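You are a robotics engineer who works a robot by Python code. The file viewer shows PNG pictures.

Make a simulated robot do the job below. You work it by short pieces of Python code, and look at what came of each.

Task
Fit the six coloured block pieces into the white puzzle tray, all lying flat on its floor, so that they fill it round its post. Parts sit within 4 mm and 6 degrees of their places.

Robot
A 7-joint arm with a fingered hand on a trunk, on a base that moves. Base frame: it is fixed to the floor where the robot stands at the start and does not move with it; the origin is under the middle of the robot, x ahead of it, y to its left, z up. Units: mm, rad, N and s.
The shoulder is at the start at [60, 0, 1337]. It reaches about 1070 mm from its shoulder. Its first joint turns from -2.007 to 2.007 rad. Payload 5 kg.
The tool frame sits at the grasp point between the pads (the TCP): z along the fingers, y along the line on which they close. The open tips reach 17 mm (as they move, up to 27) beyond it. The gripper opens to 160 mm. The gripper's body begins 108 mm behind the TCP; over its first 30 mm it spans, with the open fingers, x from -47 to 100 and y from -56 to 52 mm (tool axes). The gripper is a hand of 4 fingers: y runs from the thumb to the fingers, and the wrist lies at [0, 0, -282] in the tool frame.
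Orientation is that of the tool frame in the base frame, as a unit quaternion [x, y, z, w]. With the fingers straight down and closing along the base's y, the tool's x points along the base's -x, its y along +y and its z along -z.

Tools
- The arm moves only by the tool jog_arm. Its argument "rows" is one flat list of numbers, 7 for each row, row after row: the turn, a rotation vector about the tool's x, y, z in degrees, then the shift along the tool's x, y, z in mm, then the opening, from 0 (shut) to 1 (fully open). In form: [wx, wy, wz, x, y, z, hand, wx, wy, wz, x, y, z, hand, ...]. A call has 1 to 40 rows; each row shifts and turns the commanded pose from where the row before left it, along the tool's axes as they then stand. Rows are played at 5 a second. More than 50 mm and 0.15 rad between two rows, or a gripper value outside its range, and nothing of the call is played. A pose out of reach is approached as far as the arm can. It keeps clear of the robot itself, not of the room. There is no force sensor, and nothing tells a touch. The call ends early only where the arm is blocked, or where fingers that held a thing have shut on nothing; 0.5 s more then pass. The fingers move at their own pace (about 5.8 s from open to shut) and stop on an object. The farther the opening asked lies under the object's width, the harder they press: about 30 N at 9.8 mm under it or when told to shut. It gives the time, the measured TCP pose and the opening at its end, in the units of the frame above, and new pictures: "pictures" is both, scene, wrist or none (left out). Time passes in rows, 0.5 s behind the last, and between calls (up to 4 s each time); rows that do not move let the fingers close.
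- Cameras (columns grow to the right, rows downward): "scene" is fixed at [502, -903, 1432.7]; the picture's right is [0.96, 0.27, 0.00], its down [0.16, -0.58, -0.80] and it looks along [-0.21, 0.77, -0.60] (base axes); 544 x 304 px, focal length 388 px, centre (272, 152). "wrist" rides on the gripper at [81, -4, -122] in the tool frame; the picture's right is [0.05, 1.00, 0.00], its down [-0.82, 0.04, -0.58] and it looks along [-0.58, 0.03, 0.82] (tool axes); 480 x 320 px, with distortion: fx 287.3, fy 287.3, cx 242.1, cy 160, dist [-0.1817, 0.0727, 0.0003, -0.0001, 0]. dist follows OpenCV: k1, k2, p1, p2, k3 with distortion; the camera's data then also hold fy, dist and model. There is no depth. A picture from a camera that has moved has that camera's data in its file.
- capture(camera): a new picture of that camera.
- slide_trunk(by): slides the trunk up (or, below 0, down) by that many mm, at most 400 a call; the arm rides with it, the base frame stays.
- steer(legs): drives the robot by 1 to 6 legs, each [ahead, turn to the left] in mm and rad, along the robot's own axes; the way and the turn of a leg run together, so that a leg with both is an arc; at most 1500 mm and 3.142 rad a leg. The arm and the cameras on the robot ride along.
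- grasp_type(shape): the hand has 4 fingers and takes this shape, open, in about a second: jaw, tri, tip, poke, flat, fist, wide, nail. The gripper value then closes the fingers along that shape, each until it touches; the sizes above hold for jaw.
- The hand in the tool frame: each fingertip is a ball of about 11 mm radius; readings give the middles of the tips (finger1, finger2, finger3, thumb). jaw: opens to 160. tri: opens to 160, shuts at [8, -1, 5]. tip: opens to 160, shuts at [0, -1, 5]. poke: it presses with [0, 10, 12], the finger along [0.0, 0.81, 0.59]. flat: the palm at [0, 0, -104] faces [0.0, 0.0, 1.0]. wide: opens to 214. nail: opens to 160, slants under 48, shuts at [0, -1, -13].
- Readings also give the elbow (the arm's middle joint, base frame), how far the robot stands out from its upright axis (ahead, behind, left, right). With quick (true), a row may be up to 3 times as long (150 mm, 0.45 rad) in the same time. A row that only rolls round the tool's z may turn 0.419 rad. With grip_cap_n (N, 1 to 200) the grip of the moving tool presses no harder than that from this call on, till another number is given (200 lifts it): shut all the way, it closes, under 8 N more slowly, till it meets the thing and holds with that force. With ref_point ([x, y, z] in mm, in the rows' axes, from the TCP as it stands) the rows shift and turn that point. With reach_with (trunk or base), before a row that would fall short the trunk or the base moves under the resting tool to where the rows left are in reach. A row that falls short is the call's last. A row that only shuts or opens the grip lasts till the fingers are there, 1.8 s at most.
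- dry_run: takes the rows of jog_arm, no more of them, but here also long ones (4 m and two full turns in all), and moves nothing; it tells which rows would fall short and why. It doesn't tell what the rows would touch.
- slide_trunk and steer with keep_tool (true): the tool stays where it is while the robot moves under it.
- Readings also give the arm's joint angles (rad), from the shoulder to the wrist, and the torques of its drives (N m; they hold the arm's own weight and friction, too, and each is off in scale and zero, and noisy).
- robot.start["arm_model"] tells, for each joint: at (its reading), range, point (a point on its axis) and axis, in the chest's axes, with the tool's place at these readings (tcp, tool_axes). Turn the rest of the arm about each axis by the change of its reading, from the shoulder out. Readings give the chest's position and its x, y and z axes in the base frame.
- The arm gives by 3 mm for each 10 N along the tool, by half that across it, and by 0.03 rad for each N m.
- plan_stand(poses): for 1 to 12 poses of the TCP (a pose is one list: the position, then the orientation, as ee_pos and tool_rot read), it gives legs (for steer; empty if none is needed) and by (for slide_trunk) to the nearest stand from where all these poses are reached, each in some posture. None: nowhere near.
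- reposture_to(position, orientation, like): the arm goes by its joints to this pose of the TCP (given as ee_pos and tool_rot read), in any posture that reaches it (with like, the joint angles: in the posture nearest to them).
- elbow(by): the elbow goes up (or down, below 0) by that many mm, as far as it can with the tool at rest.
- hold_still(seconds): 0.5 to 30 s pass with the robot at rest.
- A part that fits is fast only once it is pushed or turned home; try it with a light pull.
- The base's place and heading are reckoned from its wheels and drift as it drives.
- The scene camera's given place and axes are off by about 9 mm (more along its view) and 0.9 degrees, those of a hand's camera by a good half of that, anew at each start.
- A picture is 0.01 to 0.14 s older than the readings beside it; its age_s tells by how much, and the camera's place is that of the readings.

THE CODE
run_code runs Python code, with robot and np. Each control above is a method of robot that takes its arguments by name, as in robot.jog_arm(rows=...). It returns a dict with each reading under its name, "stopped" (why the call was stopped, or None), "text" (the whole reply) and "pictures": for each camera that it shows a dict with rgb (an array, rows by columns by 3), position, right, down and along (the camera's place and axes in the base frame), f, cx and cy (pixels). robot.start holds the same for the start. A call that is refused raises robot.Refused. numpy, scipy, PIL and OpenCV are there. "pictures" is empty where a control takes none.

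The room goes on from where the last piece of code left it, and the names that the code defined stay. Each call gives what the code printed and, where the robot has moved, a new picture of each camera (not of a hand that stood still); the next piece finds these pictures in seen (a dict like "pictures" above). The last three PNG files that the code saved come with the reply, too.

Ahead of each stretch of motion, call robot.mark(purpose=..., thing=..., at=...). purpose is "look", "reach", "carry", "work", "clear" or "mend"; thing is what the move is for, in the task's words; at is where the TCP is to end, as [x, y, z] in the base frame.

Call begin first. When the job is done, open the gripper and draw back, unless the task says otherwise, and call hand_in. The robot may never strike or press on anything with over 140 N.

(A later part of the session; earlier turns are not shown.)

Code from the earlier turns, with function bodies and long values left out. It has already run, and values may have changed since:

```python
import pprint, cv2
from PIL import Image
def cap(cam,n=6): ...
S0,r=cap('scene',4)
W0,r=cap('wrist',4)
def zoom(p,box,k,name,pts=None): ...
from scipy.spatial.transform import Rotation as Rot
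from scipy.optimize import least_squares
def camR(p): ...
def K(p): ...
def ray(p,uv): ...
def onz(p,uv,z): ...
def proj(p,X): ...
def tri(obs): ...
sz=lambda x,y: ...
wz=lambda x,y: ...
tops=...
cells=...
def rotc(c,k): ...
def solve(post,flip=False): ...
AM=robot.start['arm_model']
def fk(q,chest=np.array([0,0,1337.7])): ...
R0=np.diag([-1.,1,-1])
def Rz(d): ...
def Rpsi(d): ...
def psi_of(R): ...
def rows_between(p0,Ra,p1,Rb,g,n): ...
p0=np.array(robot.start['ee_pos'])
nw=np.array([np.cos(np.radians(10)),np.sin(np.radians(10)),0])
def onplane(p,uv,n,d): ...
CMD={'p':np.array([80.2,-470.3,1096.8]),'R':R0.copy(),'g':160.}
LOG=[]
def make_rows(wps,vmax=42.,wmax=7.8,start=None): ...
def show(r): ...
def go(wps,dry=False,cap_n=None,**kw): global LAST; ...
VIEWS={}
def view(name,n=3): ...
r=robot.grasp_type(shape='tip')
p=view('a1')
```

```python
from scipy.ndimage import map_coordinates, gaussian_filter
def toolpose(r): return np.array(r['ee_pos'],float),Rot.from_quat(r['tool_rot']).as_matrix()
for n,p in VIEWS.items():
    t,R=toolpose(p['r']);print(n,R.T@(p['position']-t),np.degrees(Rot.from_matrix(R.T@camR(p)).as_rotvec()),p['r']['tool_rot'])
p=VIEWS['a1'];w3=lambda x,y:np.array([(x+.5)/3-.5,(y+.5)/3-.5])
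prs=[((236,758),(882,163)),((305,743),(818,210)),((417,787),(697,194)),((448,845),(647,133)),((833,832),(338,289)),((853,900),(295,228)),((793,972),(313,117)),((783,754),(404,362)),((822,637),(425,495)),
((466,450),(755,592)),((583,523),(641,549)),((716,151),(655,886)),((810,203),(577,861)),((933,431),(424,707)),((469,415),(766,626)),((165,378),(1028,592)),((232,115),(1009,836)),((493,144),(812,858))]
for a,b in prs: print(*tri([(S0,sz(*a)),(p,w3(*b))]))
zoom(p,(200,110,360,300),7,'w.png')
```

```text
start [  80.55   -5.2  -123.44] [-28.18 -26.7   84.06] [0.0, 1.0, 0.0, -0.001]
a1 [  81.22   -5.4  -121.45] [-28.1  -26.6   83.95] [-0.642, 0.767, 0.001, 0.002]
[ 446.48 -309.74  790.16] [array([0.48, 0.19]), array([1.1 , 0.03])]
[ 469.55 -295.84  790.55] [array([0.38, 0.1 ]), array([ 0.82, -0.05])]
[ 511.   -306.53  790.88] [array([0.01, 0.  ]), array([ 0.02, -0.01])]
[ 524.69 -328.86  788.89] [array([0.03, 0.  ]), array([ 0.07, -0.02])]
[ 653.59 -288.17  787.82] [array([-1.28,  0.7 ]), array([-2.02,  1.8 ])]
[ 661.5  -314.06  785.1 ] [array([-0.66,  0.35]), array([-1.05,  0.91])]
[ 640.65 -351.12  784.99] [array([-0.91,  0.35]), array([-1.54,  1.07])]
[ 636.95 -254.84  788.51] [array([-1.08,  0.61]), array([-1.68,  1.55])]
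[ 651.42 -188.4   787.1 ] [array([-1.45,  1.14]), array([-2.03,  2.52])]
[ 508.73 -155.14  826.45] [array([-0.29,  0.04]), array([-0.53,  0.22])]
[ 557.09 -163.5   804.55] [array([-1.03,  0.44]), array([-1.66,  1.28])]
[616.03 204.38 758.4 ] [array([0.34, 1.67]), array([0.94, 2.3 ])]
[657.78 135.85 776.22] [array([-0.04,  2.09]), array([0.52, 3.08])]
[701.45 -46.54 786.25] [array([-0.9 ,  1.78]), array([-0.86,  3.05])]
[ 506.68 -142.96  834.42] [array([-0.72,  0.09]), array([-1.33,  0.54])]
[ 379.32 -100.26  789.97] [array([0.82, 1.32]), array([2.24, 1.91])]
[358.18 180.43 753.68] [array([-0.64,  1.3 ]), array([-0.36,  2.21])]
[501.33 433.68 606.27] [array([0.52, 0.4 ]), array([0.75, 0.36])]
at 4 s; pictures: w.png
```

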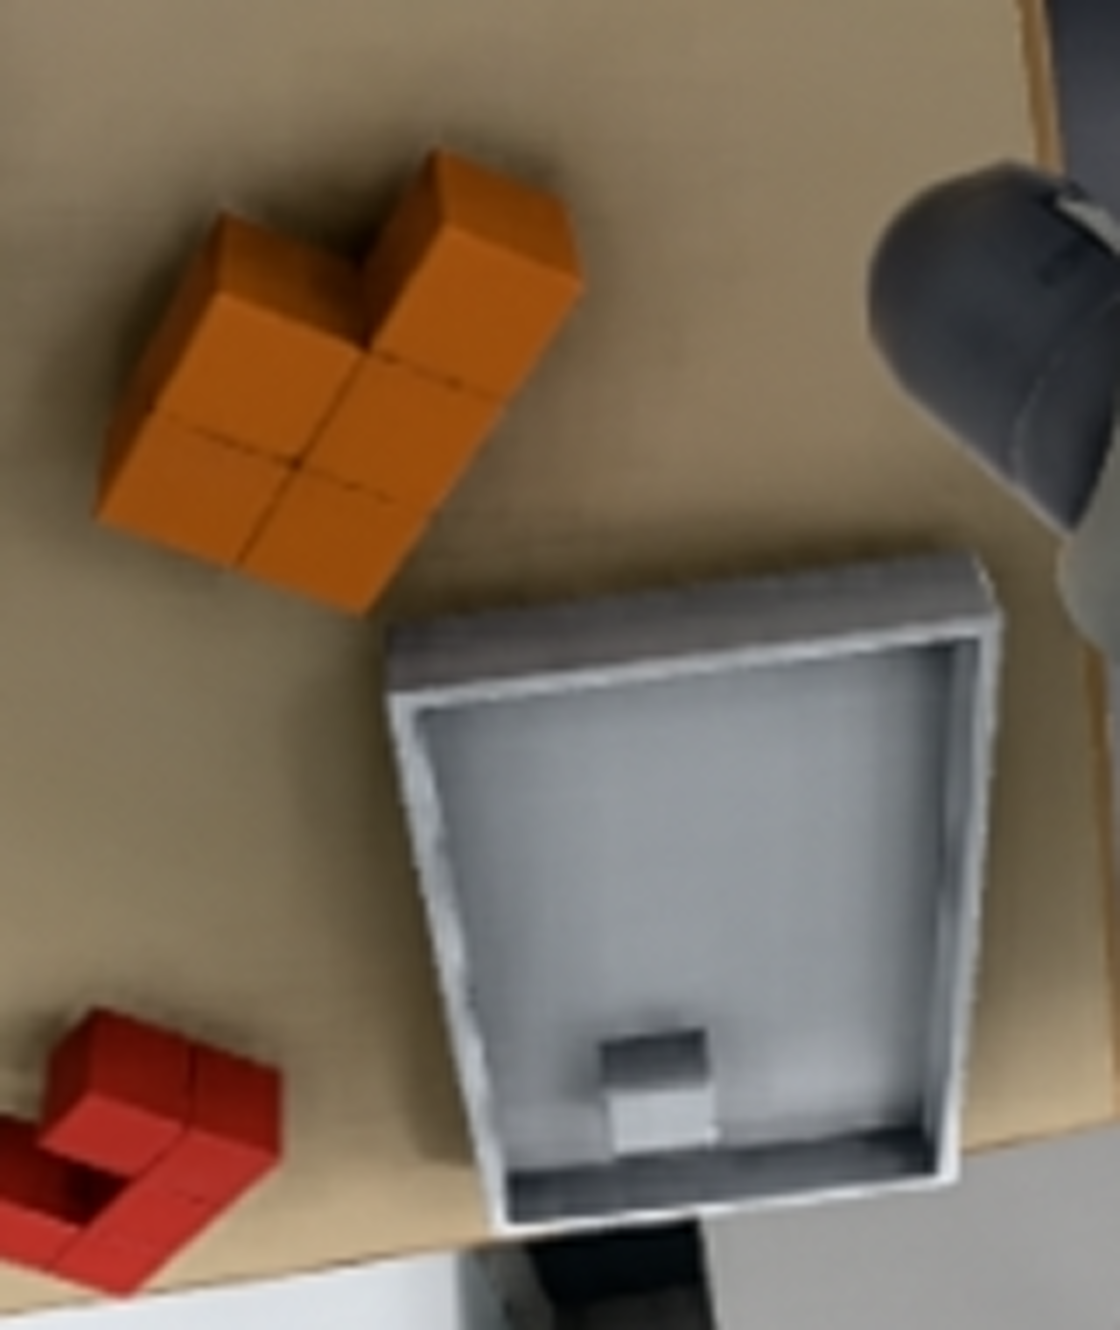

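```python
DIM=dict(c=31.,s=.5,H=28.,zt=758.,a=63.,b=109.5,t=6.,hf=4.,hw=22.,ps=14.5,hp=22.,px=0.,py=0.)
def outline(cl):
    S=set(cl);E={}
    for x,y in cl:
        if (x,y-1) not in S:E[(x,y)]=(x+1,y)
        if (x+1,y) not in S:E[(x+1,y)]=(x+1,y+1)
        if (x,y+1) not in S:E[(x+1,y+1)]=(x,y+1)
        if (x-1,y) not in S:E[(x,y+1)]=(x,y)
    v=[min(E)]
    while E[v[-1]]!=v[0]:v.append(E[v[-1]])
    v=np.array(v,float);d1=v-np.roll(v,1,0);d2=np.roll(v,-1,0)-v;k=np.abs(d1-d2).sum(1)>0
    inn=(d1+d2)@np.array([[0,1],[-1,0]])
    return v[k]-.5,inn[k]
OUT={n:outline(c) for n,c in cells.items()}
def prism(P,z0,z1):
    Q=np.roll(P,-1,0);f=lambda A,z:np.c_[A,np.full(len(A),z)]
    return np.concatenate([np.stack([f(P,z1),f(Q,z1)],1),np.stack([f(P,z0),f(Q,z0)],1),np.stack([f(P,z0),f(P,z1)],1)])
SQ=np.array([[-1,-1],[1,-1],[1,1],[-1,1.]])
def edges(n,D):
    if n=='tray':
        return np.concatenate([prism(SQ*[D['a'],D['b']],D['hf'],D['hw']),prism(SQ*[D['a']+D['t'],D['b']+D['t']],0,D['hw']),prism(SQ*D['ps']+[.5*D['c']+D['px'],2*D['c']+D['py']],D['hf'],D['hp'])])
    v,inn=OUT[n];return prism(v*D['c']+inn*D['s'],0,D['H'])
def boxes(n,D):
    c=D['c']
    if n=='tray':
        a,b,t,hw=D['a'],D['b'],D['t'],D['hw'];x=.5*c+D['px'];y=2*c+D['py'];s=D['ps']
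        return [([-a-t,-b-t,0],[a+t,b+t,D['hf']]),([-a-t,-b-t,0],[-a,b+t,hw]),([a,-b-t,0],[a+t,b+t,hw]),([-a-t,-b-t,0],[a+t,-b,hw]),([-a-t,b,0],[a+t,b+t,hw]),([x-s,y-s,0],[x+s,y+s,D['hp']])]
    h=c/2-D['s'];B=[];S=set(cells[n])
    for x,y in S:
        for dx,dy in((1,0),(0,1)):
            if (x+dx,y+dy) in S:B.append(([x*c-h,y*c-h,0],[(x+dx)*c+h,(y+dy)*c+h,D['H']]))
    return B
def hit(o,X,B,m):
    """is the segment X->o blocked by the boxes, grown by m"""
    d=o-X;d=np.where(np.abs(d)<1e-9,1e-9,d);h=np.zeros(len(X),bool)
    for lo,hi in B:
        t0=(np.array(lo)-m-X)/d;t1=(np.array(hi)+m-X)/d
        a=np.minimum(t0,t1).max(1);b=np.maximum(t0,t1).min(1);h|=(a<b)&(b>0)&(a<1)
    return h
def finger_balls(r):
    L=[]
    for i,t in enumerate(r['fingertips']):
        t=np.array(t);sg=1 if i<3 else -1
        base=np.array([t[0],sg*35,-115.]);j1=t+[0,sg*1,-30];m=(j1+base)/2+[0,sg*12,0]
        for A,B,ra,rb in((t,j1,12.5,15.5),(j1,m,15.5,19),(m,base,19,22)):
            for u in np.linspace(0,1,8):L.append(np.r_[A+(B-A)*u,ra+(rb-ra)*u+(2 if i==3 else 0)])
    return np.array(L)
# parameters
PAR={}
for k,v in DIM.items():PAR['d:'+k]=np.array([v])
PAR['he']=np.zeros(6);PAR['v:scene']=np.zeros(6)
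HE_t=np.array([81,-4.4,-122.]);HE_R=Rot.from_rotvec(np.radians([-28.14,-26.65,84.0])).as_matrix()
rv=lambda v:Rot.from_rotvec(np.radians(v)).as_matrix()
def prep(p):
    t,R=toolpose(p['r']);R2=camR(p)@HE_R.T;Rm=Rot.from_matrix([R,R2]).mean().as_matrix();t2=p['position']-Rm@HE_t
    p['t0']=(t+t2)/2;p['R0']=Rm
def tool(vn,P=None):
    P=P or PAR;p=VIEWS[vn];d=P['v:'+vn];return p['t0']+d[:3],rv(d[3:])@p['R0']
def cam(vn,P=None):
    P=P or PAR;p=VIEWS[vn]
    if vn.startswith('scene'):
        d=P['v:scene'];o=p['position']+d[:3];R=rv(d[3:])@camR(p)
    else:
        t,Rt=tool(vn,P);h=P['he'];o=t+Rt@(HE_t+h[:3]);R=Rt@rv(h[3:])@HE_R
    q={k:p[k] for k in('f','fy','cx','cy','dist') if k in p};q.update(position=o,right=R[:,0],down=R[:,1],along=R[:,2]);return q
def dims(P=None):
    P=P or PAR;return {k:P['d:'+k][0] for k in DIM}
def opose(key,vn=None,P=None):
    """keys: name@t.. on the table, name@in.. in the tray (tray axes), name@h.. in the hand, name@f.. free"""
    P=P or PAR;v=P[key];w=key.split('@')[1]
    if w[0]=='t':return np.array([v[0],v[1],P['d:zt'][0]]),Rz(v[2])
    if w[0]=='i':
        t,R=opose(VIEWS[vn].get('tray',TRAY) if vn else TRAY,vn,P);return t+R@[v[0],v[1],P['d:hf'][0]],R@Rz(v[2])
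    if w[0]=='f':return v[:3],rv([v[3],v[4],0])@Rz(v[5])
    t,R=tool(vn,P);R=R@R0;return t+R@v[:3],R@rv([v[3],v[4],0])@Rz(v[5])
TRAY='tray@t'
def samples(vn,step=2.5):
    p=VIEWS[vn];q=cam(vn);D=dims();out=[];o=q['position'];Hh,Ww=p['rgb'].shape[:2]
    for key in p['objs']:
        n=key.split('@')[0];t,R=opose(key,vn);E=edges(n,D)@R.T+t;ei=[];uu=[]
        for i,e in enumerate(E):
            if min((e-o)@q['along'])<20:continue
            cc=(e-o)@camR(q);L=min(400,np.linalg.norm(cc[0,:2]/cc[0,2]-cc[1,:2]/cc[1,2])*q['f'])
            if L<5:continue
            u=np.linspace(2/L,1-2/L,max(2,int(L/step)));ei+=[i]*len(u);uu+=list(u)
        if not ei:continue
        ei=np.array(ei);uu=np.array(uu);dE=E[ei,1]-E[ei,0];X=E[ei,0]+dE*uu[:,None]
        cc=(X-o)@camR(q);uv=proj(q,X);ok=(uv[:,0]>3)&(uv[:,0]<Ww-4)&(uv[:,1]>3)&(uv[:,1]<Hh-4)&(np.hypot(cc[:,0],cc[:,1])/cc[:,2]<1.3)
        for k2 in p['objs']:
            t2,R2=opose(k2,vn);m=-.05 if (k2==key or k2.startswith('tray')) else .4
            ok&=~hit((o-t2)@R2,(X-t2)@R2,boxes(k2.split('@')[0],D),m)
        if not vn.startswith('scene'):
            tt,Rt=tool(vn);Bl=finger_balls(p['r']);C=Bl[:,:3]@Rt.T+tt;d=X-o;Ln=np.linalg.norm(d,axis=1);d/=Ln[:,None]
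            s=np.clip(d@(C-o).T,0,Ln[:,None]);dist=np.linalg.norm(o+d[:,None]*s[...,None]-C,axis=2);ok&=~(dist<Bl[:,3]).any(1)
        for poly in p.get('mask',[]):
            ok&=np.array([cv2.pointPolygonTest(np.array(poly,np.float32),(float(a),float(b)),False)<0 for a,b in uv])
        tg=proj(q,X+dE*1e-3)-uv;tg/=np.linalg.norm(tg,axis=1)[:,None]
        if ok.any():out.append(dict(vn=vn,key=key,ei=ei[ok],u=uu[ok],uv=uv[ok],n=np.c_[-tg[ok,1],tg[ok,0]]))
    return out
def measure(vn,rng=3.,thr=4.):
    p=VIEWS[vn]
    if 'ycc' not in p:
        im=p['rgb'];Y=im@[.299,.587,.114];p['ycc']=[gaussian_filter(a,.5) for a in(Y,.5*(im[...,2]-Y),.5*(im[...,0]-Y))]
    M=[];ss=np.arange(-rng-.5,rng+.51,.25)
    for s in samples(vn):
        n=s['n'];tg=np.c_[n[:,1],-n[:,0]]
        pts=s['uv'][:,None,None]+n[:,None,None]*ss[None,:,None,None]+tg[:,None,None]*np.array([-1,0,1.])[None,None,:,None]
        pr=np.stack([map_coordinates(a,[pts[...,1],pts[...,0]],order=3,mode='nearest').mean(2) for a in p['ycc']],-1)
        g=np.linalg.norm(pr[:,4:]-pr[:,:-4],axis=2);sx=ss[2:-2]
        pk=np.zeros_like(g);pk[:,1:-1]=np.where((g[:,1:-1]>=g[:,:-2])&(g[:,1:-1]>g[:,2:]),g[:,1:-1],0)
        j=(pk*np.exp(-.5*(sx/(rng*.8))**2)).argmax(1);I=np.arange(len(j));ok=pk[I,j]>thr;j=np.clip(j,1,len(sx)-2)
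        a,b,c=g[I,j-1],g[I,j],g[I,j+1];off=sx[j]+.25*.5*(a-c)/np.minimum(a-2*b+c,-1e-6)
        m={k:(v[ok] if isinstance(v,np.ndarray) else v) for k,v in s.items()};m['m']=(s['uv']+n*off[:,None])[ok];m['w']=np.minimum(1,b[ok]/15)
        if ok.any():M.append(m)
    return M
PRI={'he':(np.zeros(6),np.array([4,4,4,.5,.5,.5])),'v:scene':(np.zeros(6),np.array([8,10,10,.8,.8,.8]))}
for k,v in DIM.items():PRI['d:'+k]=(np.array([v]),np.array([10.]))
def addview(vn,objs):
    p=VIEWS[vn];p['objs']=list(objs)
    if not vn.startswith('scene'):
        prep(p);PAR['v:'+vn]=np.zeros(6);PRI['v:'+vn]=(np.zeros(6),np.array([.4,.4,.4,.08,.08,.08]))
def resid(M,P):
    D=dims(P);cs={};Es={};out=[]
    for m in M:
        if m['vn'] not in cs:cs[m['vn']]=cam(m['vn'],P)
        n=m['key'].split('@')[0]
        if n not in Es:Es[n]=edges(n,D)
        t,R=opose(m['key'],m['vn'],P);E=Es[n][m['ei']];X=(E[:,0]+(E[:,1]-E[:,0])*m['u'][:,None])@R.T+t
        out.append(((proj(cs[m['vn']],X)-m['m'])*m['n']).sum(1))
    return out
def solveP(fun,free,nfev=8):
    sl={};i=0
    for k in free:sl[k]=slice(i,i+len(PAR[k]));i+=len(PAR[k])
    x0=np.concatenate([PAR[k] for k in free])
    def f(x):
        P=dict(PAR)
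        for k in free:P[k]=x0[sl[k]]+x[sl[k]]
        return np.concatenate([fun(P)]+[(P[k]-PRI[k][0])/PRI[k][1] for k in free if k in PRI]+[x*1e-2])
    s=least_squares(f,np.zeros(len(x0)),method='lm',max_nfev=nfev*(len(x0)+1),xtol=1e-4,ftol=1e-5)
    sd=np.sqrt(np.diag(np.linalg.inv(s.jac.T@s.jac)))
    for k in free:PAR[k]=x0[sl[k]]+s.x[sl[k]];SD[k]=sd[sl[k]]
SD={}
def fit(vns,free,rngs=(3,2,1.5),extra=None,quiet=False):
    for rng in rngs:
        M=[m for vn in vns for m in measure(vn,rng)];w=np.concatenate([m['w'] for m in M]);sc=rng/4
        def fun(P):
            r=np.concatenate(resid(M,P));r=np.sign(r)*sc*np.sqrt(np.log1p((r/sc)**2))*w/.6
            return r if extra is None else np.r_[r,extra(P)]
        solveP(fun,free)
    if quiet:return M
    R=resid(M,PAR)
    for vn in vns:
        r=np.concatenate([a for a,m in zip(R,M) if m['vn']==vn]);print(vn,len(r),'med %.2f'%np.median(np.abs(r)),end='; ')
    print()
    for k in free:print(' ',k,PAR[k],'+-',SD[k])
    return M
def draw(vn,name='w.png',box=None,k=3,gam=1.):
    p=VIEWS[vn];Hh,Ww=p['rgb'].shape[:2];x0,y0,x1,y1=box or (0,0,Ww,Hh)
    im=cv2.resize((255*(np.clip(p['rgb'],0,255)/255)**gam).astype(np.uint8)[y0:y1,x0:x1],None,fx=k,fy=k,interpolation=cv2.INTER_CUBIC)
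    for s in samples(vn):
        for u in s['uv']:cv2.circle(im,tuple(int(round(a*16)) for a in (u-[x0,y0]+.5)*k-.5),14,(0,255,255) if not s['key'].startswith('tray') else (255,0,0),-1,cv2.LINE_AA,4)
    Image.fromarray(im).save(name)
VIEWS['scene']=S0
ang=dict(green=30,blue=15,purple=15,yellow=22,orange=-34,red=-37)
for n in cells:
    P=onz(S0,[sz(*a) for a in tops[n]],786)[:,:2];V=(np.c_[OUT[n][0]*30.5,np.zeros(len(OUT[n][0]))]@Rz(ang[n]).T)[:,:2]
    t=P.mean(0)-V.mean(0)
    for _ in range(5):
        j=np.linalg.norm(P[:,None]-(V+t),axis=2).argmin(1);t=np.median(P-V[j],0)
    PAR[n+'@t']=np.r_[t,ang[n]].astype(float)
PAR['tray@t']=np.array([437,36,3.])
ALL=[n+'@t' for n in cells]+['tray@t']
for vn in('scene','start','a1'):addview(vn,ALL)
# coarse start: hand-picked corners
prs0=[((333,950),(541,392)),((403,932),(573,444)),((448,845),(673,463)),((417,787),(738,439)),((305,743),(786,370)),((723,1048),(495,604)),((793,972),(571,634)),((853,900),(649,663)),((833,832),(713,654)),((783,754),(798,633)),((838,689),(868,659)),((822,637),(932,647))]
OB=[]
def nearest(uv):
    best=(9e9,)
    for key in ALL:
        t,R=opose(key);E=edges(key.split('@')[0],dims());idx=range(12,16) if key=='tray@t' else range(len(E)//3)
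        for i in idx:best=min(best,(np.linalg.norm(proj(S0,R@E[i,0]+t)-uv),key,i))
    return best
for L,vn,fz in((prs0,'start',wz),(prs,'a1',w3)):
    for a,b in L:
        d,key,i=nearest(sz(*a));OB+=[('scene',key,i,sz(*a)),(vn,key,i,fz(*b))]
for n in tops:
    for a in tops[n]:
        d,key,i=nearest(sz(*a))
        if d<2.5:OB.append(('scene',key,i,sz(*a)))
def fun(P):
    D=dims(P);cs={v:cam(v,P) for v in('scene','start','a1')};o=[]
    for vn,key,i,uv in OB:
        t,R=opose(key,vn,P);o+=list(proj(cs[vn],R@edges(key.split('@')[0],D)[i,0]+t)[0]-uv)
    return np.array(o)/.6
solveP(fun,ALL+['he','v:scene','d:c','d:zt','d:a','d:b']);print(np.abs(fun(PAR)).max()*.6)
import time;t0=time.time()
fit(['scene','start','a1'],ALL+['he','v:scene','v:start','v:a1']+['d:'+k for k in DIM if k not in('px','py')],rngs=(2.5,1.5,1.5));print(time.time()-t0)
draw('a1');draw('scene','s.png',(290,110,470,300),6)
```

```text
1.097871889490193
scene 695 med 0.15; start 281 med 0.14; a1 1091 med 0.14; 
  green@t [ 492.48 -364.42   30.83] +- [2.15 2.13 0.34]
  blue@t [ 599.7  -379.6    15.27] +- [2.75 2.62 0.33]
  purple@t [ 618.49 -242.92   16.27] +- [2.68 2.37 0.44]
  yellow@t [ 659.58 -145.83   23.2 ] +- [2.94 2.55 0.39]
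  orange@t [ 479.6  -183.34  -32.54] +- [1.81 1.68 0.38]
  red@t [570.25  86.48 -38.23] +- [2.75 2.84 0.49]
  tray@t [434.48  27.48   2.4 ] +- [1.87 2.19 0.32]
  he [ 1.39  2.43 -1.39 -0.06  0.04 -0.  ] +- [2.23 2.28 3.48 0.1  0.09 0.3 ]
  v:scene [ 2.49  8.04 -3.62 -0.54  0.43  0.03] +- [4.38 5.16 4.36 0.1  0.11 0.3 ]
  v:start [ 0.01  0.01  0.1  -0.02 -0.04  0.01] +- [0.4  0.4  0.39 0.07 0.07 0.07]
  v:a1 [-0.02 -0.02 -0.08 -0.03  0.03 -0.01] +- [0.4  0.4  0.39 0.07 0.07 0.07]
  d:c [30.19] +- [0.21]
  d:s [0.49] +- [0.07]
  d:H [27.84] +- [0.26]
  d:zt [752.99] +- [4.14]
  d:a [61.6] +- [0.44]
  d:b [107.54] +- [0.83]
  d:t [5.23] +- [0.17]
  d:hf [4.34] +- [0.54]
  d:hw [21.59] +- [0.45]
  d:ps [14.12] +- [0.28]
  d:hp [22.75] +- [0.59]
2.3183650970458984
at 4 s; pictures: w.png, s.png
```

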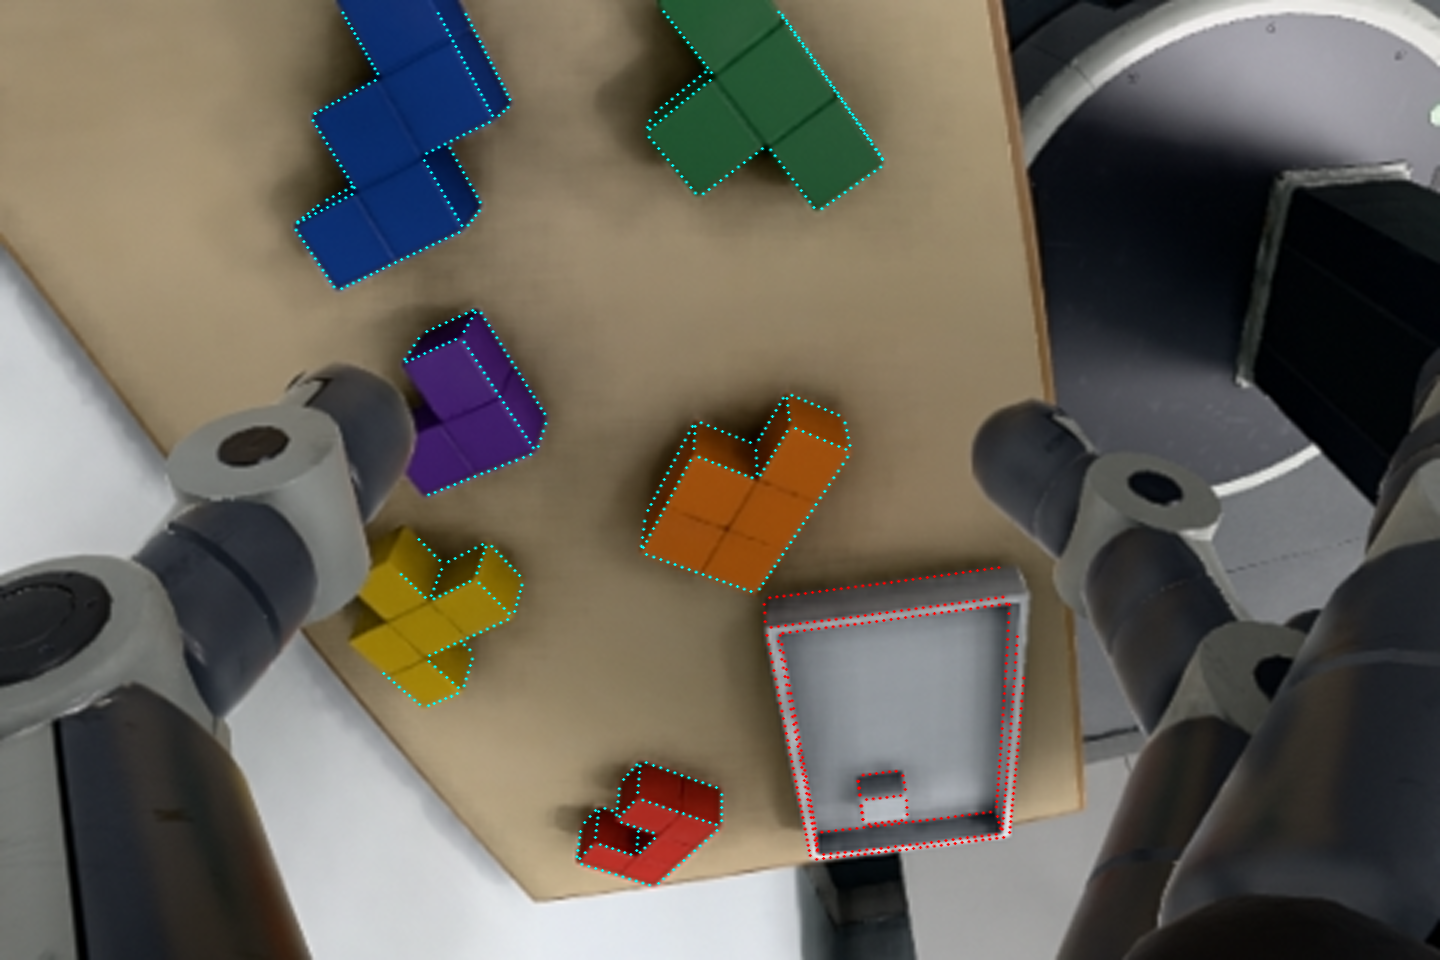

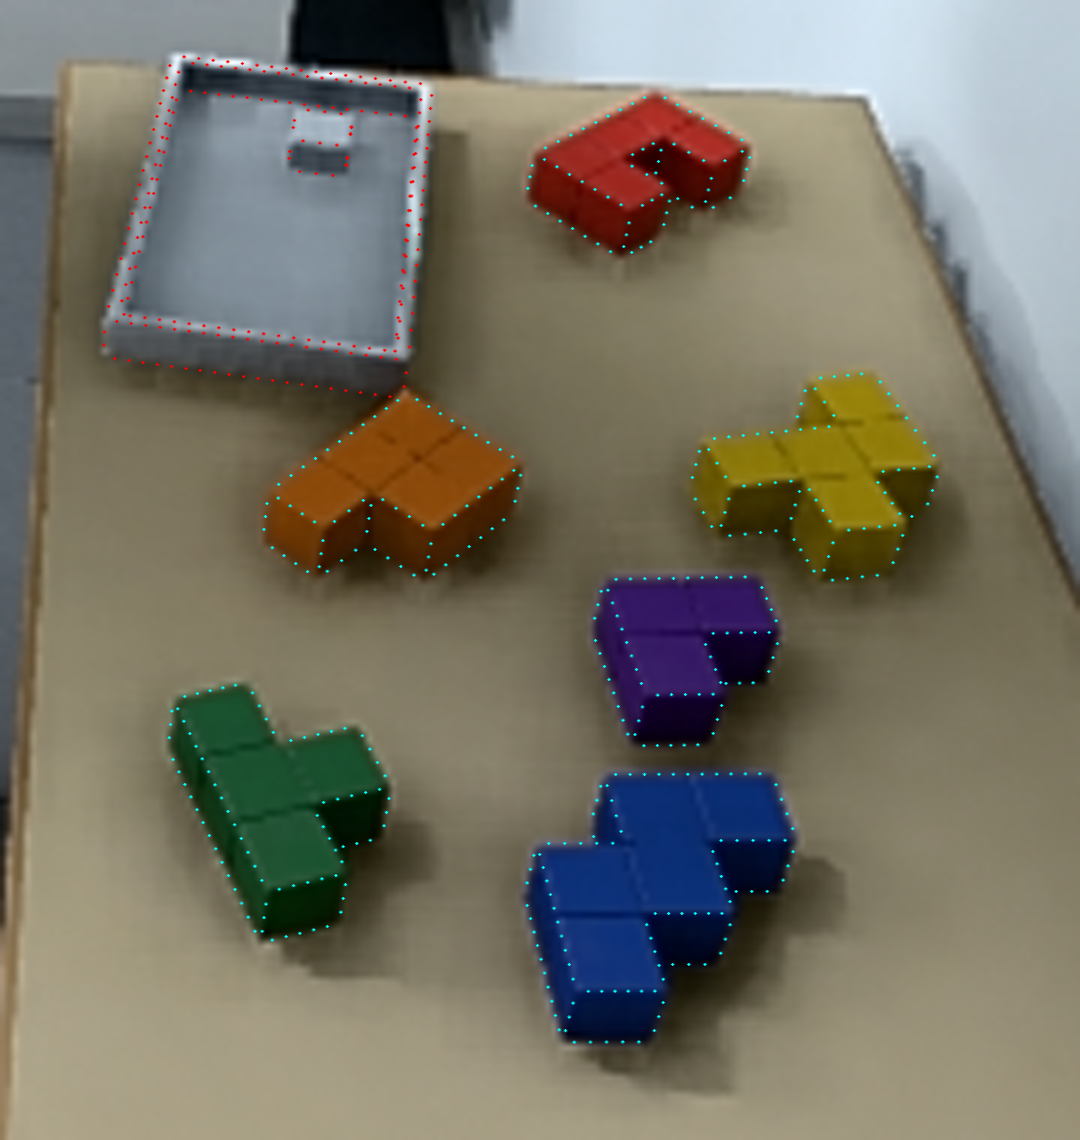

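```python
def local(n,xy,key=None):
    t,R=opose(key or n+'@t');return t+R@np.r_[np.array(xy)*dims()['c'],dims()['H']]
g=local('purple',(0.5,0.85));print(g)
ps=PAR['purple@t'][2]+90
go([(g+[0,0,62],Rpsi(ps),84)],vmax=32)
p=view('a2');addview('a2',ALL)
FREE=ALL+['he','v:scene']+['d:'+k for k in DIM if k not in('px','py')]
VN=['scene','start','a1','a2']
fit(VN,FREE+['v:'+v for v in VN if v!='scene'],rngs=(6,4,2.5,1.5))
draw('a2')
```

```text
[ 625.79 -214.05  780.83]
t 6.6 stopped None ee [628.0, -213.1, 842.6] psi 106.51 d [ 2.21  0.95 -0.23] drot [0.   0.   0.25]
 open 84.4 tips [[30.3, 125.2, -15.1], [1.0, 52.1, 6.2], [-30.5, 125.6, -15.1], [-0.1, -54.8, 3.8]]
 q [-0.098, 1.347, -0.684, 1.428, 0.845, 0.901, 1.602] elbow [443.7, 11.3, 1396.0] chest [-0.2, 0.2, 1337.7]
 tau [0.51, -43.88, -6.54, -3.06, -0.14, -0.18, 0.0]
scene 629 med 0.12; start 287 med 0.14; a1 982 med 0.13; a2 674 med 0.17; 
  green@t [ 493.73 -364.06   30.83] +- [1.38 1.44 0.28]
  blue@t [ 601.24 -378.92   15.34] +- [1.61 1.82 0.28]
  purple@t [ 620.2  -241.94   16.56] +- [1.37 1.69 0.29]
  yellow@t [ 660.88 -144.75   23.28] +- [1.43 1.79 0.3 ]
  orange@t [ 480.75 -182.74  -32.47] +- [0.93 1.14 0.3 ]
  red@t [570.96  87.83 -38.22] +- [1.49 1.72 0.35]
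  tray@t [435.93  21.53   2.6 ] +- [1.01 1.21 0.25]
  he [ 0.93  1.9  -1.43  0.   -0.02 -0.09] +- [1.73 1.55 3.48 0.08 0.07 0.24]
  v:scene [ 3.28  8.05 -3.59 -0.51  0.33  0.08] +- [3.6  3.13 3.95 0.09 0.1  0.25]
  d:c [30.21] +- [0.12]
  d:s [0.55] +- [0.05]
  d:H [28.37] +- [0.18]
  d:zt [752.63] +- [3.62]
  d:a [66.21] +- [0.26]
  d:b [109.26] +- [0.51]
  d:t [0.] +- [0.12]
  d:hf [8.87] +- [0.54]
  d:hw [24.8] +- [0.36]
  d:ps [13.9] +- [0.27]
  d:hp [27.35] +- [0.55]
  v:start [-0.02  0.08  0.12  0.02 -0.04  0.03] +- [0.39 0.39 0.39 0.07 0.07 0.07]
  v:a1 [ 0.25 -0.16  0.03 -0.07 -0.01 -0.  ] +- [0.34 0.32 0.34 0.06 0.06 0.05]
  v:a2 [-0.23  0.07 -0.14  0.03  0.01 -0.03] +- [0.36 0.36 0.36 0.06 0.07 0.06]
at 7 s; pictures: scene, wrist, w.png
```

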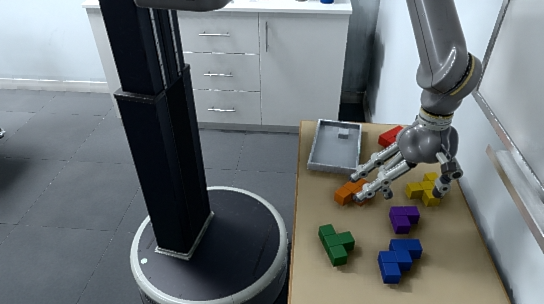

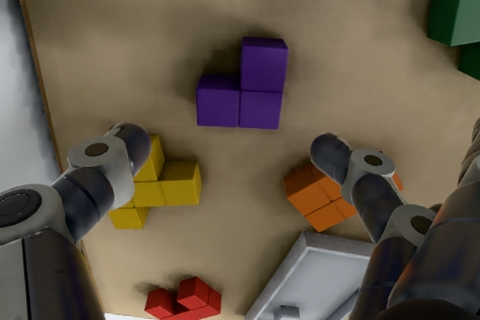

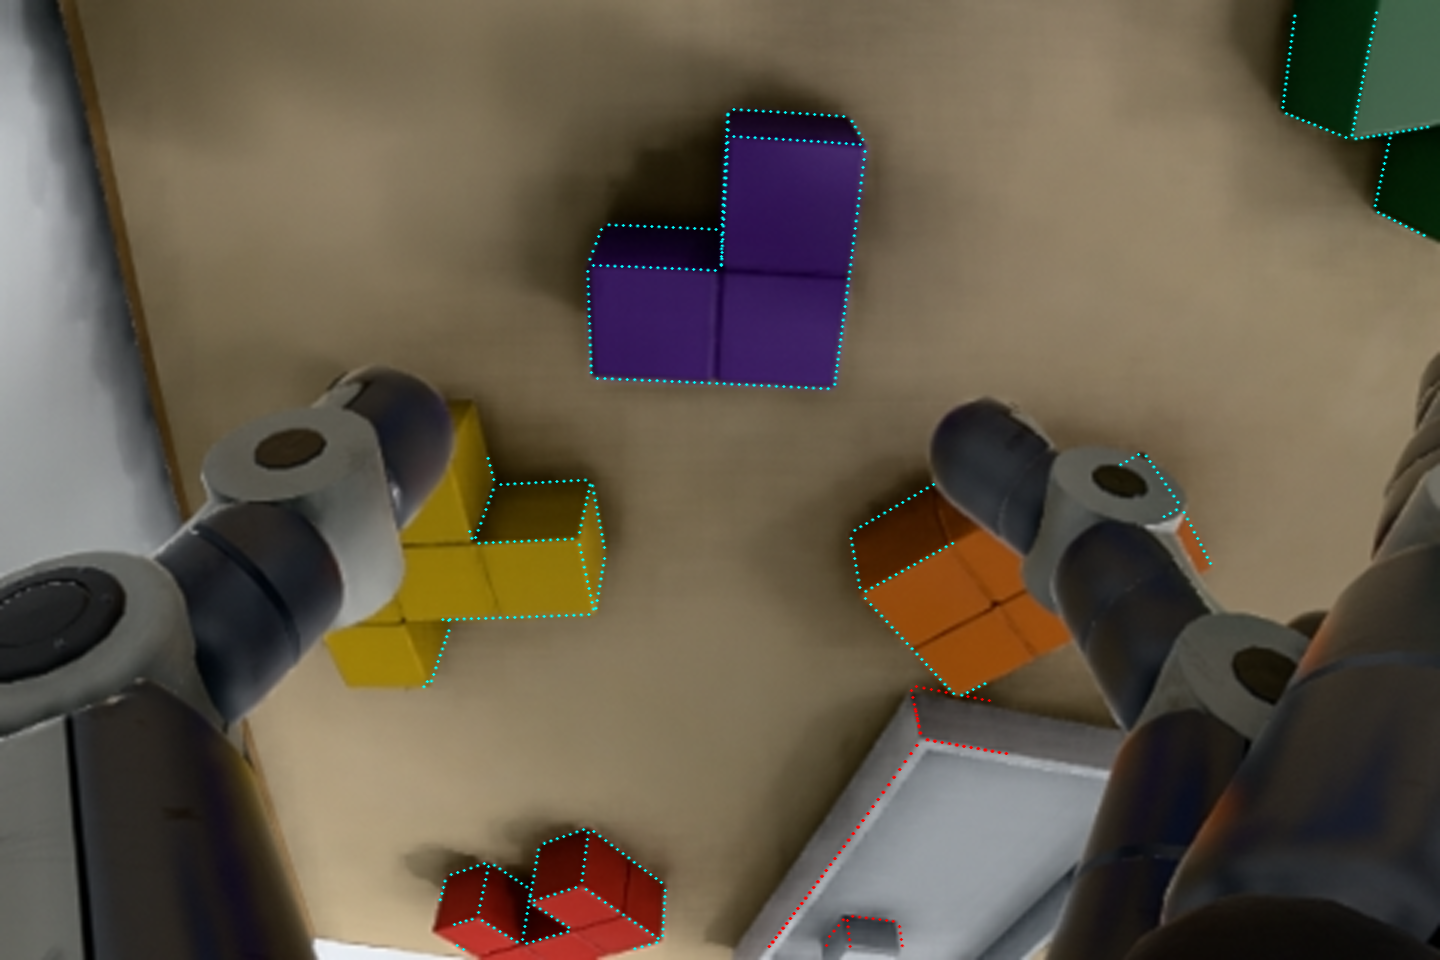

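```python
for k,v in dict(a=61.6,b=107.3,t=5.3,hf=4.3,hw=21.8,ps=14.1,hp=22).items():PAR['d:'+k]=np.array([v]);PRI['d:'+k]=(np.array([v]),np.array([1.]))
PAR['tray@t']=np.array([435.3,28,2.45])
fit(VN,FREE+['v:'+v for v in VN if v!='scene'],rngs=(1.5,1.5,1.5))
def ball_outline(q,C,r,n=60):
    d=C-q['position'];L=np.linalg.norm(d);d/=L;a=np.cross(q['down'],d);a/=np.linalg.norm(a);b=np.cross(d,a);th=np.linspace(0,2*np.pi,n,endpoint=False)
    return proj(q,C+r*L/np.sqrt(L*L-r*r)*(np.outer(np.cos(th),a)+np.outer(np.sin(th),b)))
def tipsheet(vns,name='t.png'):
    rows=[]
    for vn in vns:
        p=VIEWS[vn];q=cam(vn);t,R=tool(vn);row=[]
        for i in(3,1):
            C=t+R@p['r']['fingertips'][i];c=proj(q,C)[0].astype(int);x0,y0=c-45;k=6
            im=cv2.resize((255*(p['rgb']/255)**.7).astype(np.uint8)[y0:y0+90,x0:x0+90],None,fx=k,fy=k,interpolation=cv2.INTER_CUBIC)
            for u in ball_outline(q,C,11):cv2.circle(im,tuple(int(a) for a in (u-[x0,y0]+.5)*k),1,(255,0,0),-1)
            row.append(im)
        rows.append(np.hstack(row))
    Image.fromarray(np.vstack(rows)).save(name)
tipsheet(['start','a1','a2'])
for vn in VN[1:]:print(vn,tool(vn)[0]-VIEWS[vn]['cmd']['p'],np.degrees(Rot.from_matrix(tool(vn)[1]@VIEWS[vn]['cmd']['R'].T).as_rotvec()))
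zoom(seen['scene'],(330,90,510,250),6,'s.png')
```

```text
scene 690 med 0.16; start 282 med 0.13; a1 1095 med 0.17; a2 722 med 0.18; 
  green@t [ 493.04 -363.76   30.85] +- [1.34 1.39 0.28]
  blue@t [ 600.5  -378.61   15.36] +- [1.55 1.77 0.28]
  purple@t [ 619.29 -241.9    16.6 ] +- [1.27 1.67 0.29]
  yellow@t [ 659.88 -144.94   23.25] +- [1.3  1.79 0.3 ]
  orange@t [ 480.06 -182.8   -32.6 ] +- [0.88 1.14 0.3 ]
  red@t [570.16  86.27 -38.1 ] +- [1.41 1.65 0.35]
  tray@t [434.59  26.07   2.44] +- [0.99 1.17 0.25]
  he [ 0.17  3.12 -1.2   0.09  0.08 -0.08] +- [1.66 1.48 3.48 0.07 0.06 0.25]
  v:scene [ 2.99  9.98 -2.13 -0.66  0.34  0.12] +- [3.59 2.84 3.92 0.08 0.1  0.25]
  d:c [30.17] +- [0.11]
  d:s [0.54] +- [0.05]
  d:H [28.04] +- [0.17]
  d:zt [752.84] +- [3.6]
  d:a [61.2] +- [0.22]
  d:b [107.12] +- [0.45]
  d:t [4.96] +- [0.13]
  d:hf [4.83] +- [0.32]
  d:hw [22.46] +- [0.22]
  d:ps [14.18] +- [0.21]
  d:hp [22.98] +- [0.44]
  v:start [-0.01  0.11  0.19  0.05 -0.09  0.03] +- [0.39 0.39 0.39 0.07 0.07 0.07]
  v:a1 [ 0.29 -0.22  0.01 -0.07  0.01  0.01] +- [0.34 0.32 0.33 0.06 0.06 0.05]
  v:a2 [-0.29  0.1  -0.19 -0.   -0.05 -0.04] +- [0.36 0.36 0.35 0.06 0.06 0.06]
start [ 0.15 -0.21  0.23] [ 0.06  0.   -0.  ]
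a1 [-0.26 -0.74  0.82] [ 0.13 -0.1  -0.1 ]
a2 [ 1.04  0.57 -0.6 ] [ 0.04 -0.1   0.14]
at 7 s; pictures: t.png, s.png
```

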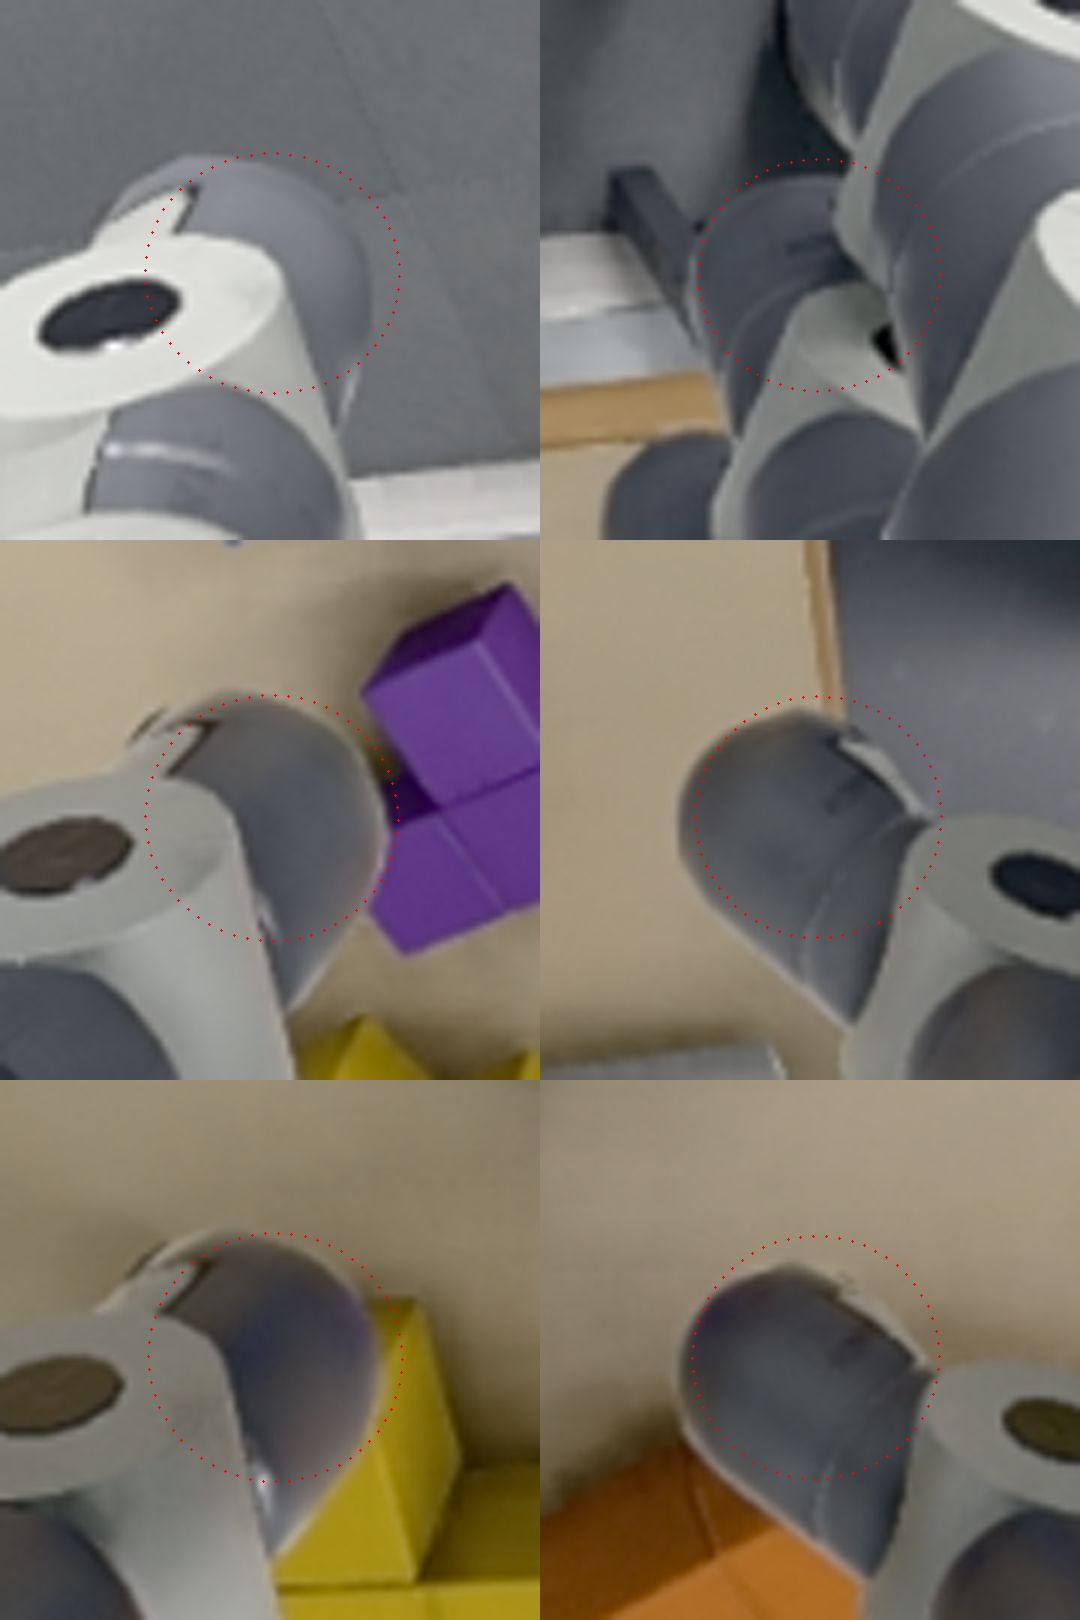

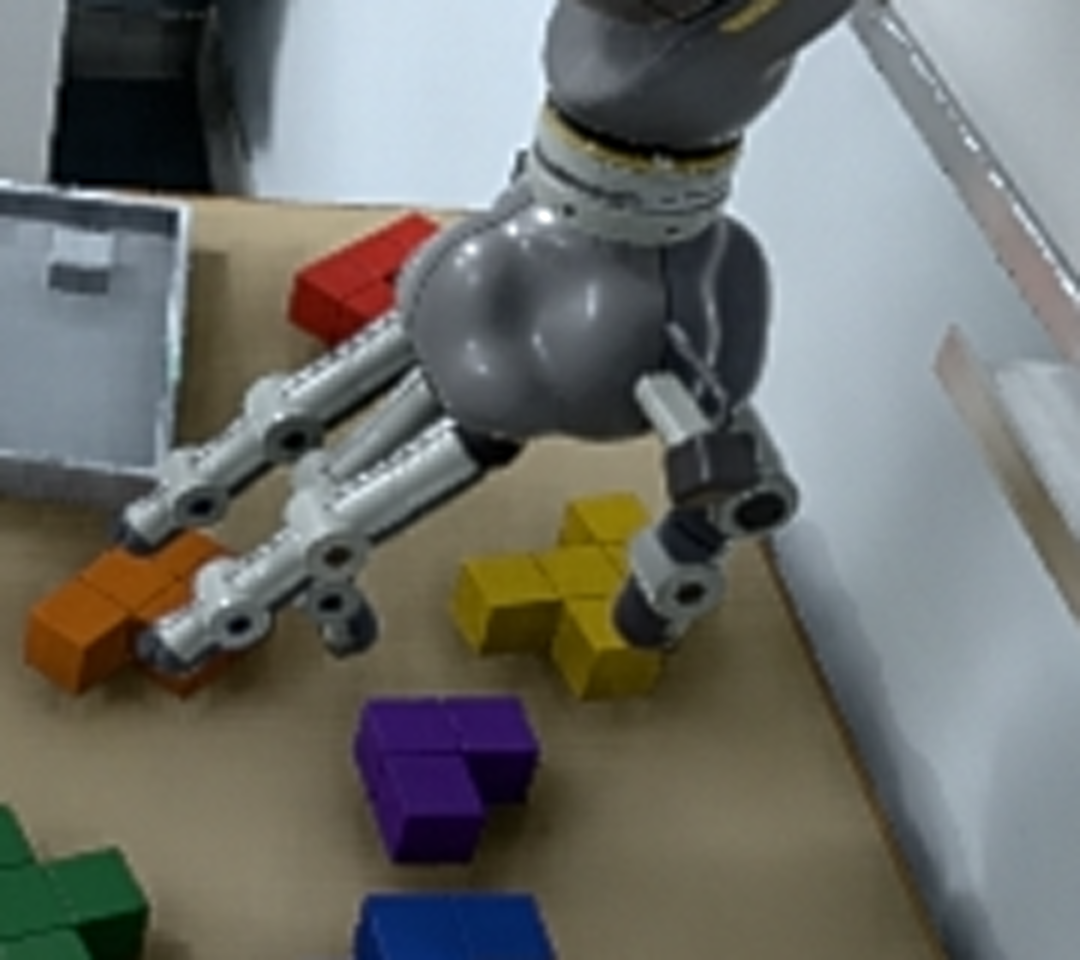

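```python
PRI['he']=(np.array([.2,4.5,-1,0,0,0]),np.array([1,.6,1,.5,.5,.5]))
fit(VN,FREE+['v:'+v for v in VN if v!='scene'],rngs=(1.5,),quiet=True);print(PAR['he'],PAR['d:zt'],PAR['purple@t'])
ps=PAR['purple@t'][2]+90;Rg=Rpsi(ps)
g=local('purple',(0.5,0.8))+Rg[:,1]*1+[0,0,-1];print(g)
def grip(op,cap_n=None,n=1):
    global LAST
    ex={} if cap_n is None else {'grip_cap_n':cap_n}
    r=robot.jog_arm(rows=[0,0,0,0,0,0,op/160.]*n,**ex);CMD['g']=op;LAST=r;LOG.append((dict(CMD),r));show(r);return r
robot.mark(purpose='reach',thing='purple block piece',at=[float(x) for x in g])
go([(g,Rg,76)],vmax=18)
view('a3');addview('a3',ALL);VN.append('a3')
fit(['a3'],['v:a3'],rngs=(3,2),quiet=True)
fit(VN,FREE+['v:'+v for v in VN if v!='scene'],rngs=(1.5,1.5))
t,R=tool('a3');print('grasp point in tool',R.T@(local('purple',(0.5,0.8))-t))
draw('a3')
```

```text
[ 0.3   4.39 -1.08  0.11  0.1   0.04] [753.14] [ 618.28 -242.42   16.48]
[ 624.92 -215.33  780.14]
t 8.3 stopped None ee [625.9, -216.2, 780.9] psi 106.42 d [ 0.98 -0.87  0.76] drot [-0.07 -0.09 -0.06]
 open 77.0 tips [[29.6, 124.1, -15.5], [-0.3, 49.1, 6.5], [-29.1, 124.0, -15.1], [0.7, -51.5, 4.2]]
 q [-0.056, 1.471, -0.644, 1.321, 0.895, 0.848, 1.623] elbow [449.2, -1.4, 1342.0] chest [-0.2, -0.0, 1337.7]
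 tau [0.43, -42.42, -5.67, -3.24, -0.06, -0.19, -0.03]
scene 691 med 0.16; start 280 med 0.14; a1 1094 med 0.18; a2 741 med 0.18; a3 450 med 0.19; 
  green@t [ 491.44 -363.9    30.63] +- [0.6  0.73 0.18]
  blue@t [ 598.44 -379.06   15.15] +- [0.66 0.89 0.19]
  purple@t [ 617.64 -243.12   16.53] +- [0.57 0.8  0.16]
  yellow@t [ 658.36 -146.77   23.07] +- [0.66 0.86 0.19]
  orange@t [ 479.27 -183.73  -32.78] +- [0.47 0.61 0.2 ]
  red@t [569.87  83.49 -38.32] +- [0.88 0.93 0.28]
  tray@t [434.64  24.41   2.22] +- [0.7  0.79 0.15]
  he [ 0.02  4.61 -1.08  0.07  0.14  0.13] +- [0.83 0.55 0.99 0.06 0.05 0.13]
  v:scene [ 0.05 12.32 -3.42 -0.69  0.38 -0.08] +- [2.   1.66 2.03 0.08 0.1  0.13]
  d:c [29.97] +- [0.07]
  d:s [0.49] +- [0.04]
  d:H [28.03] +- [0.13]
  d:zt [753.98] +- [1.12]
  d:a [60.93] +- [0.16]
  d:b [106.61] +- [0.34]
  d:t [4.89] +- [0.13]
  d:hf [4.8] +- [0.31]
  d:hw [22.39] +- [0.19]
  d:ps [14.12] +- [0.2]
  d:hp [22.91] +- [0.42]
  v:start [ 0.05  0.16  0.21  0.05 -0.1   0.04] +- [0.39 0.39 0.38 0.07 0.06 0.06]
  v:a1 [ 0.33 -0.45  0.1  -0.05  0.02  0.01] +- [0.3  0.29 0.31 0.05 0.06 0.05]
  v:a2 [-0.77 -0.5   0.22  0.03 -0.   -0.03] +- [0.27 0.27 0.26 0.05 0.06 0.05]
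  v:a3 [ 0.4   0.77 -0.52 -0.06 -0.08 -0.02] +- [0.27 0.27 0.29 0.06 0.06 0.05]
grasp point in tool [ 0.15  0.77 -1.61]
at 8 s; pictures: scene, wrist, w.png
```

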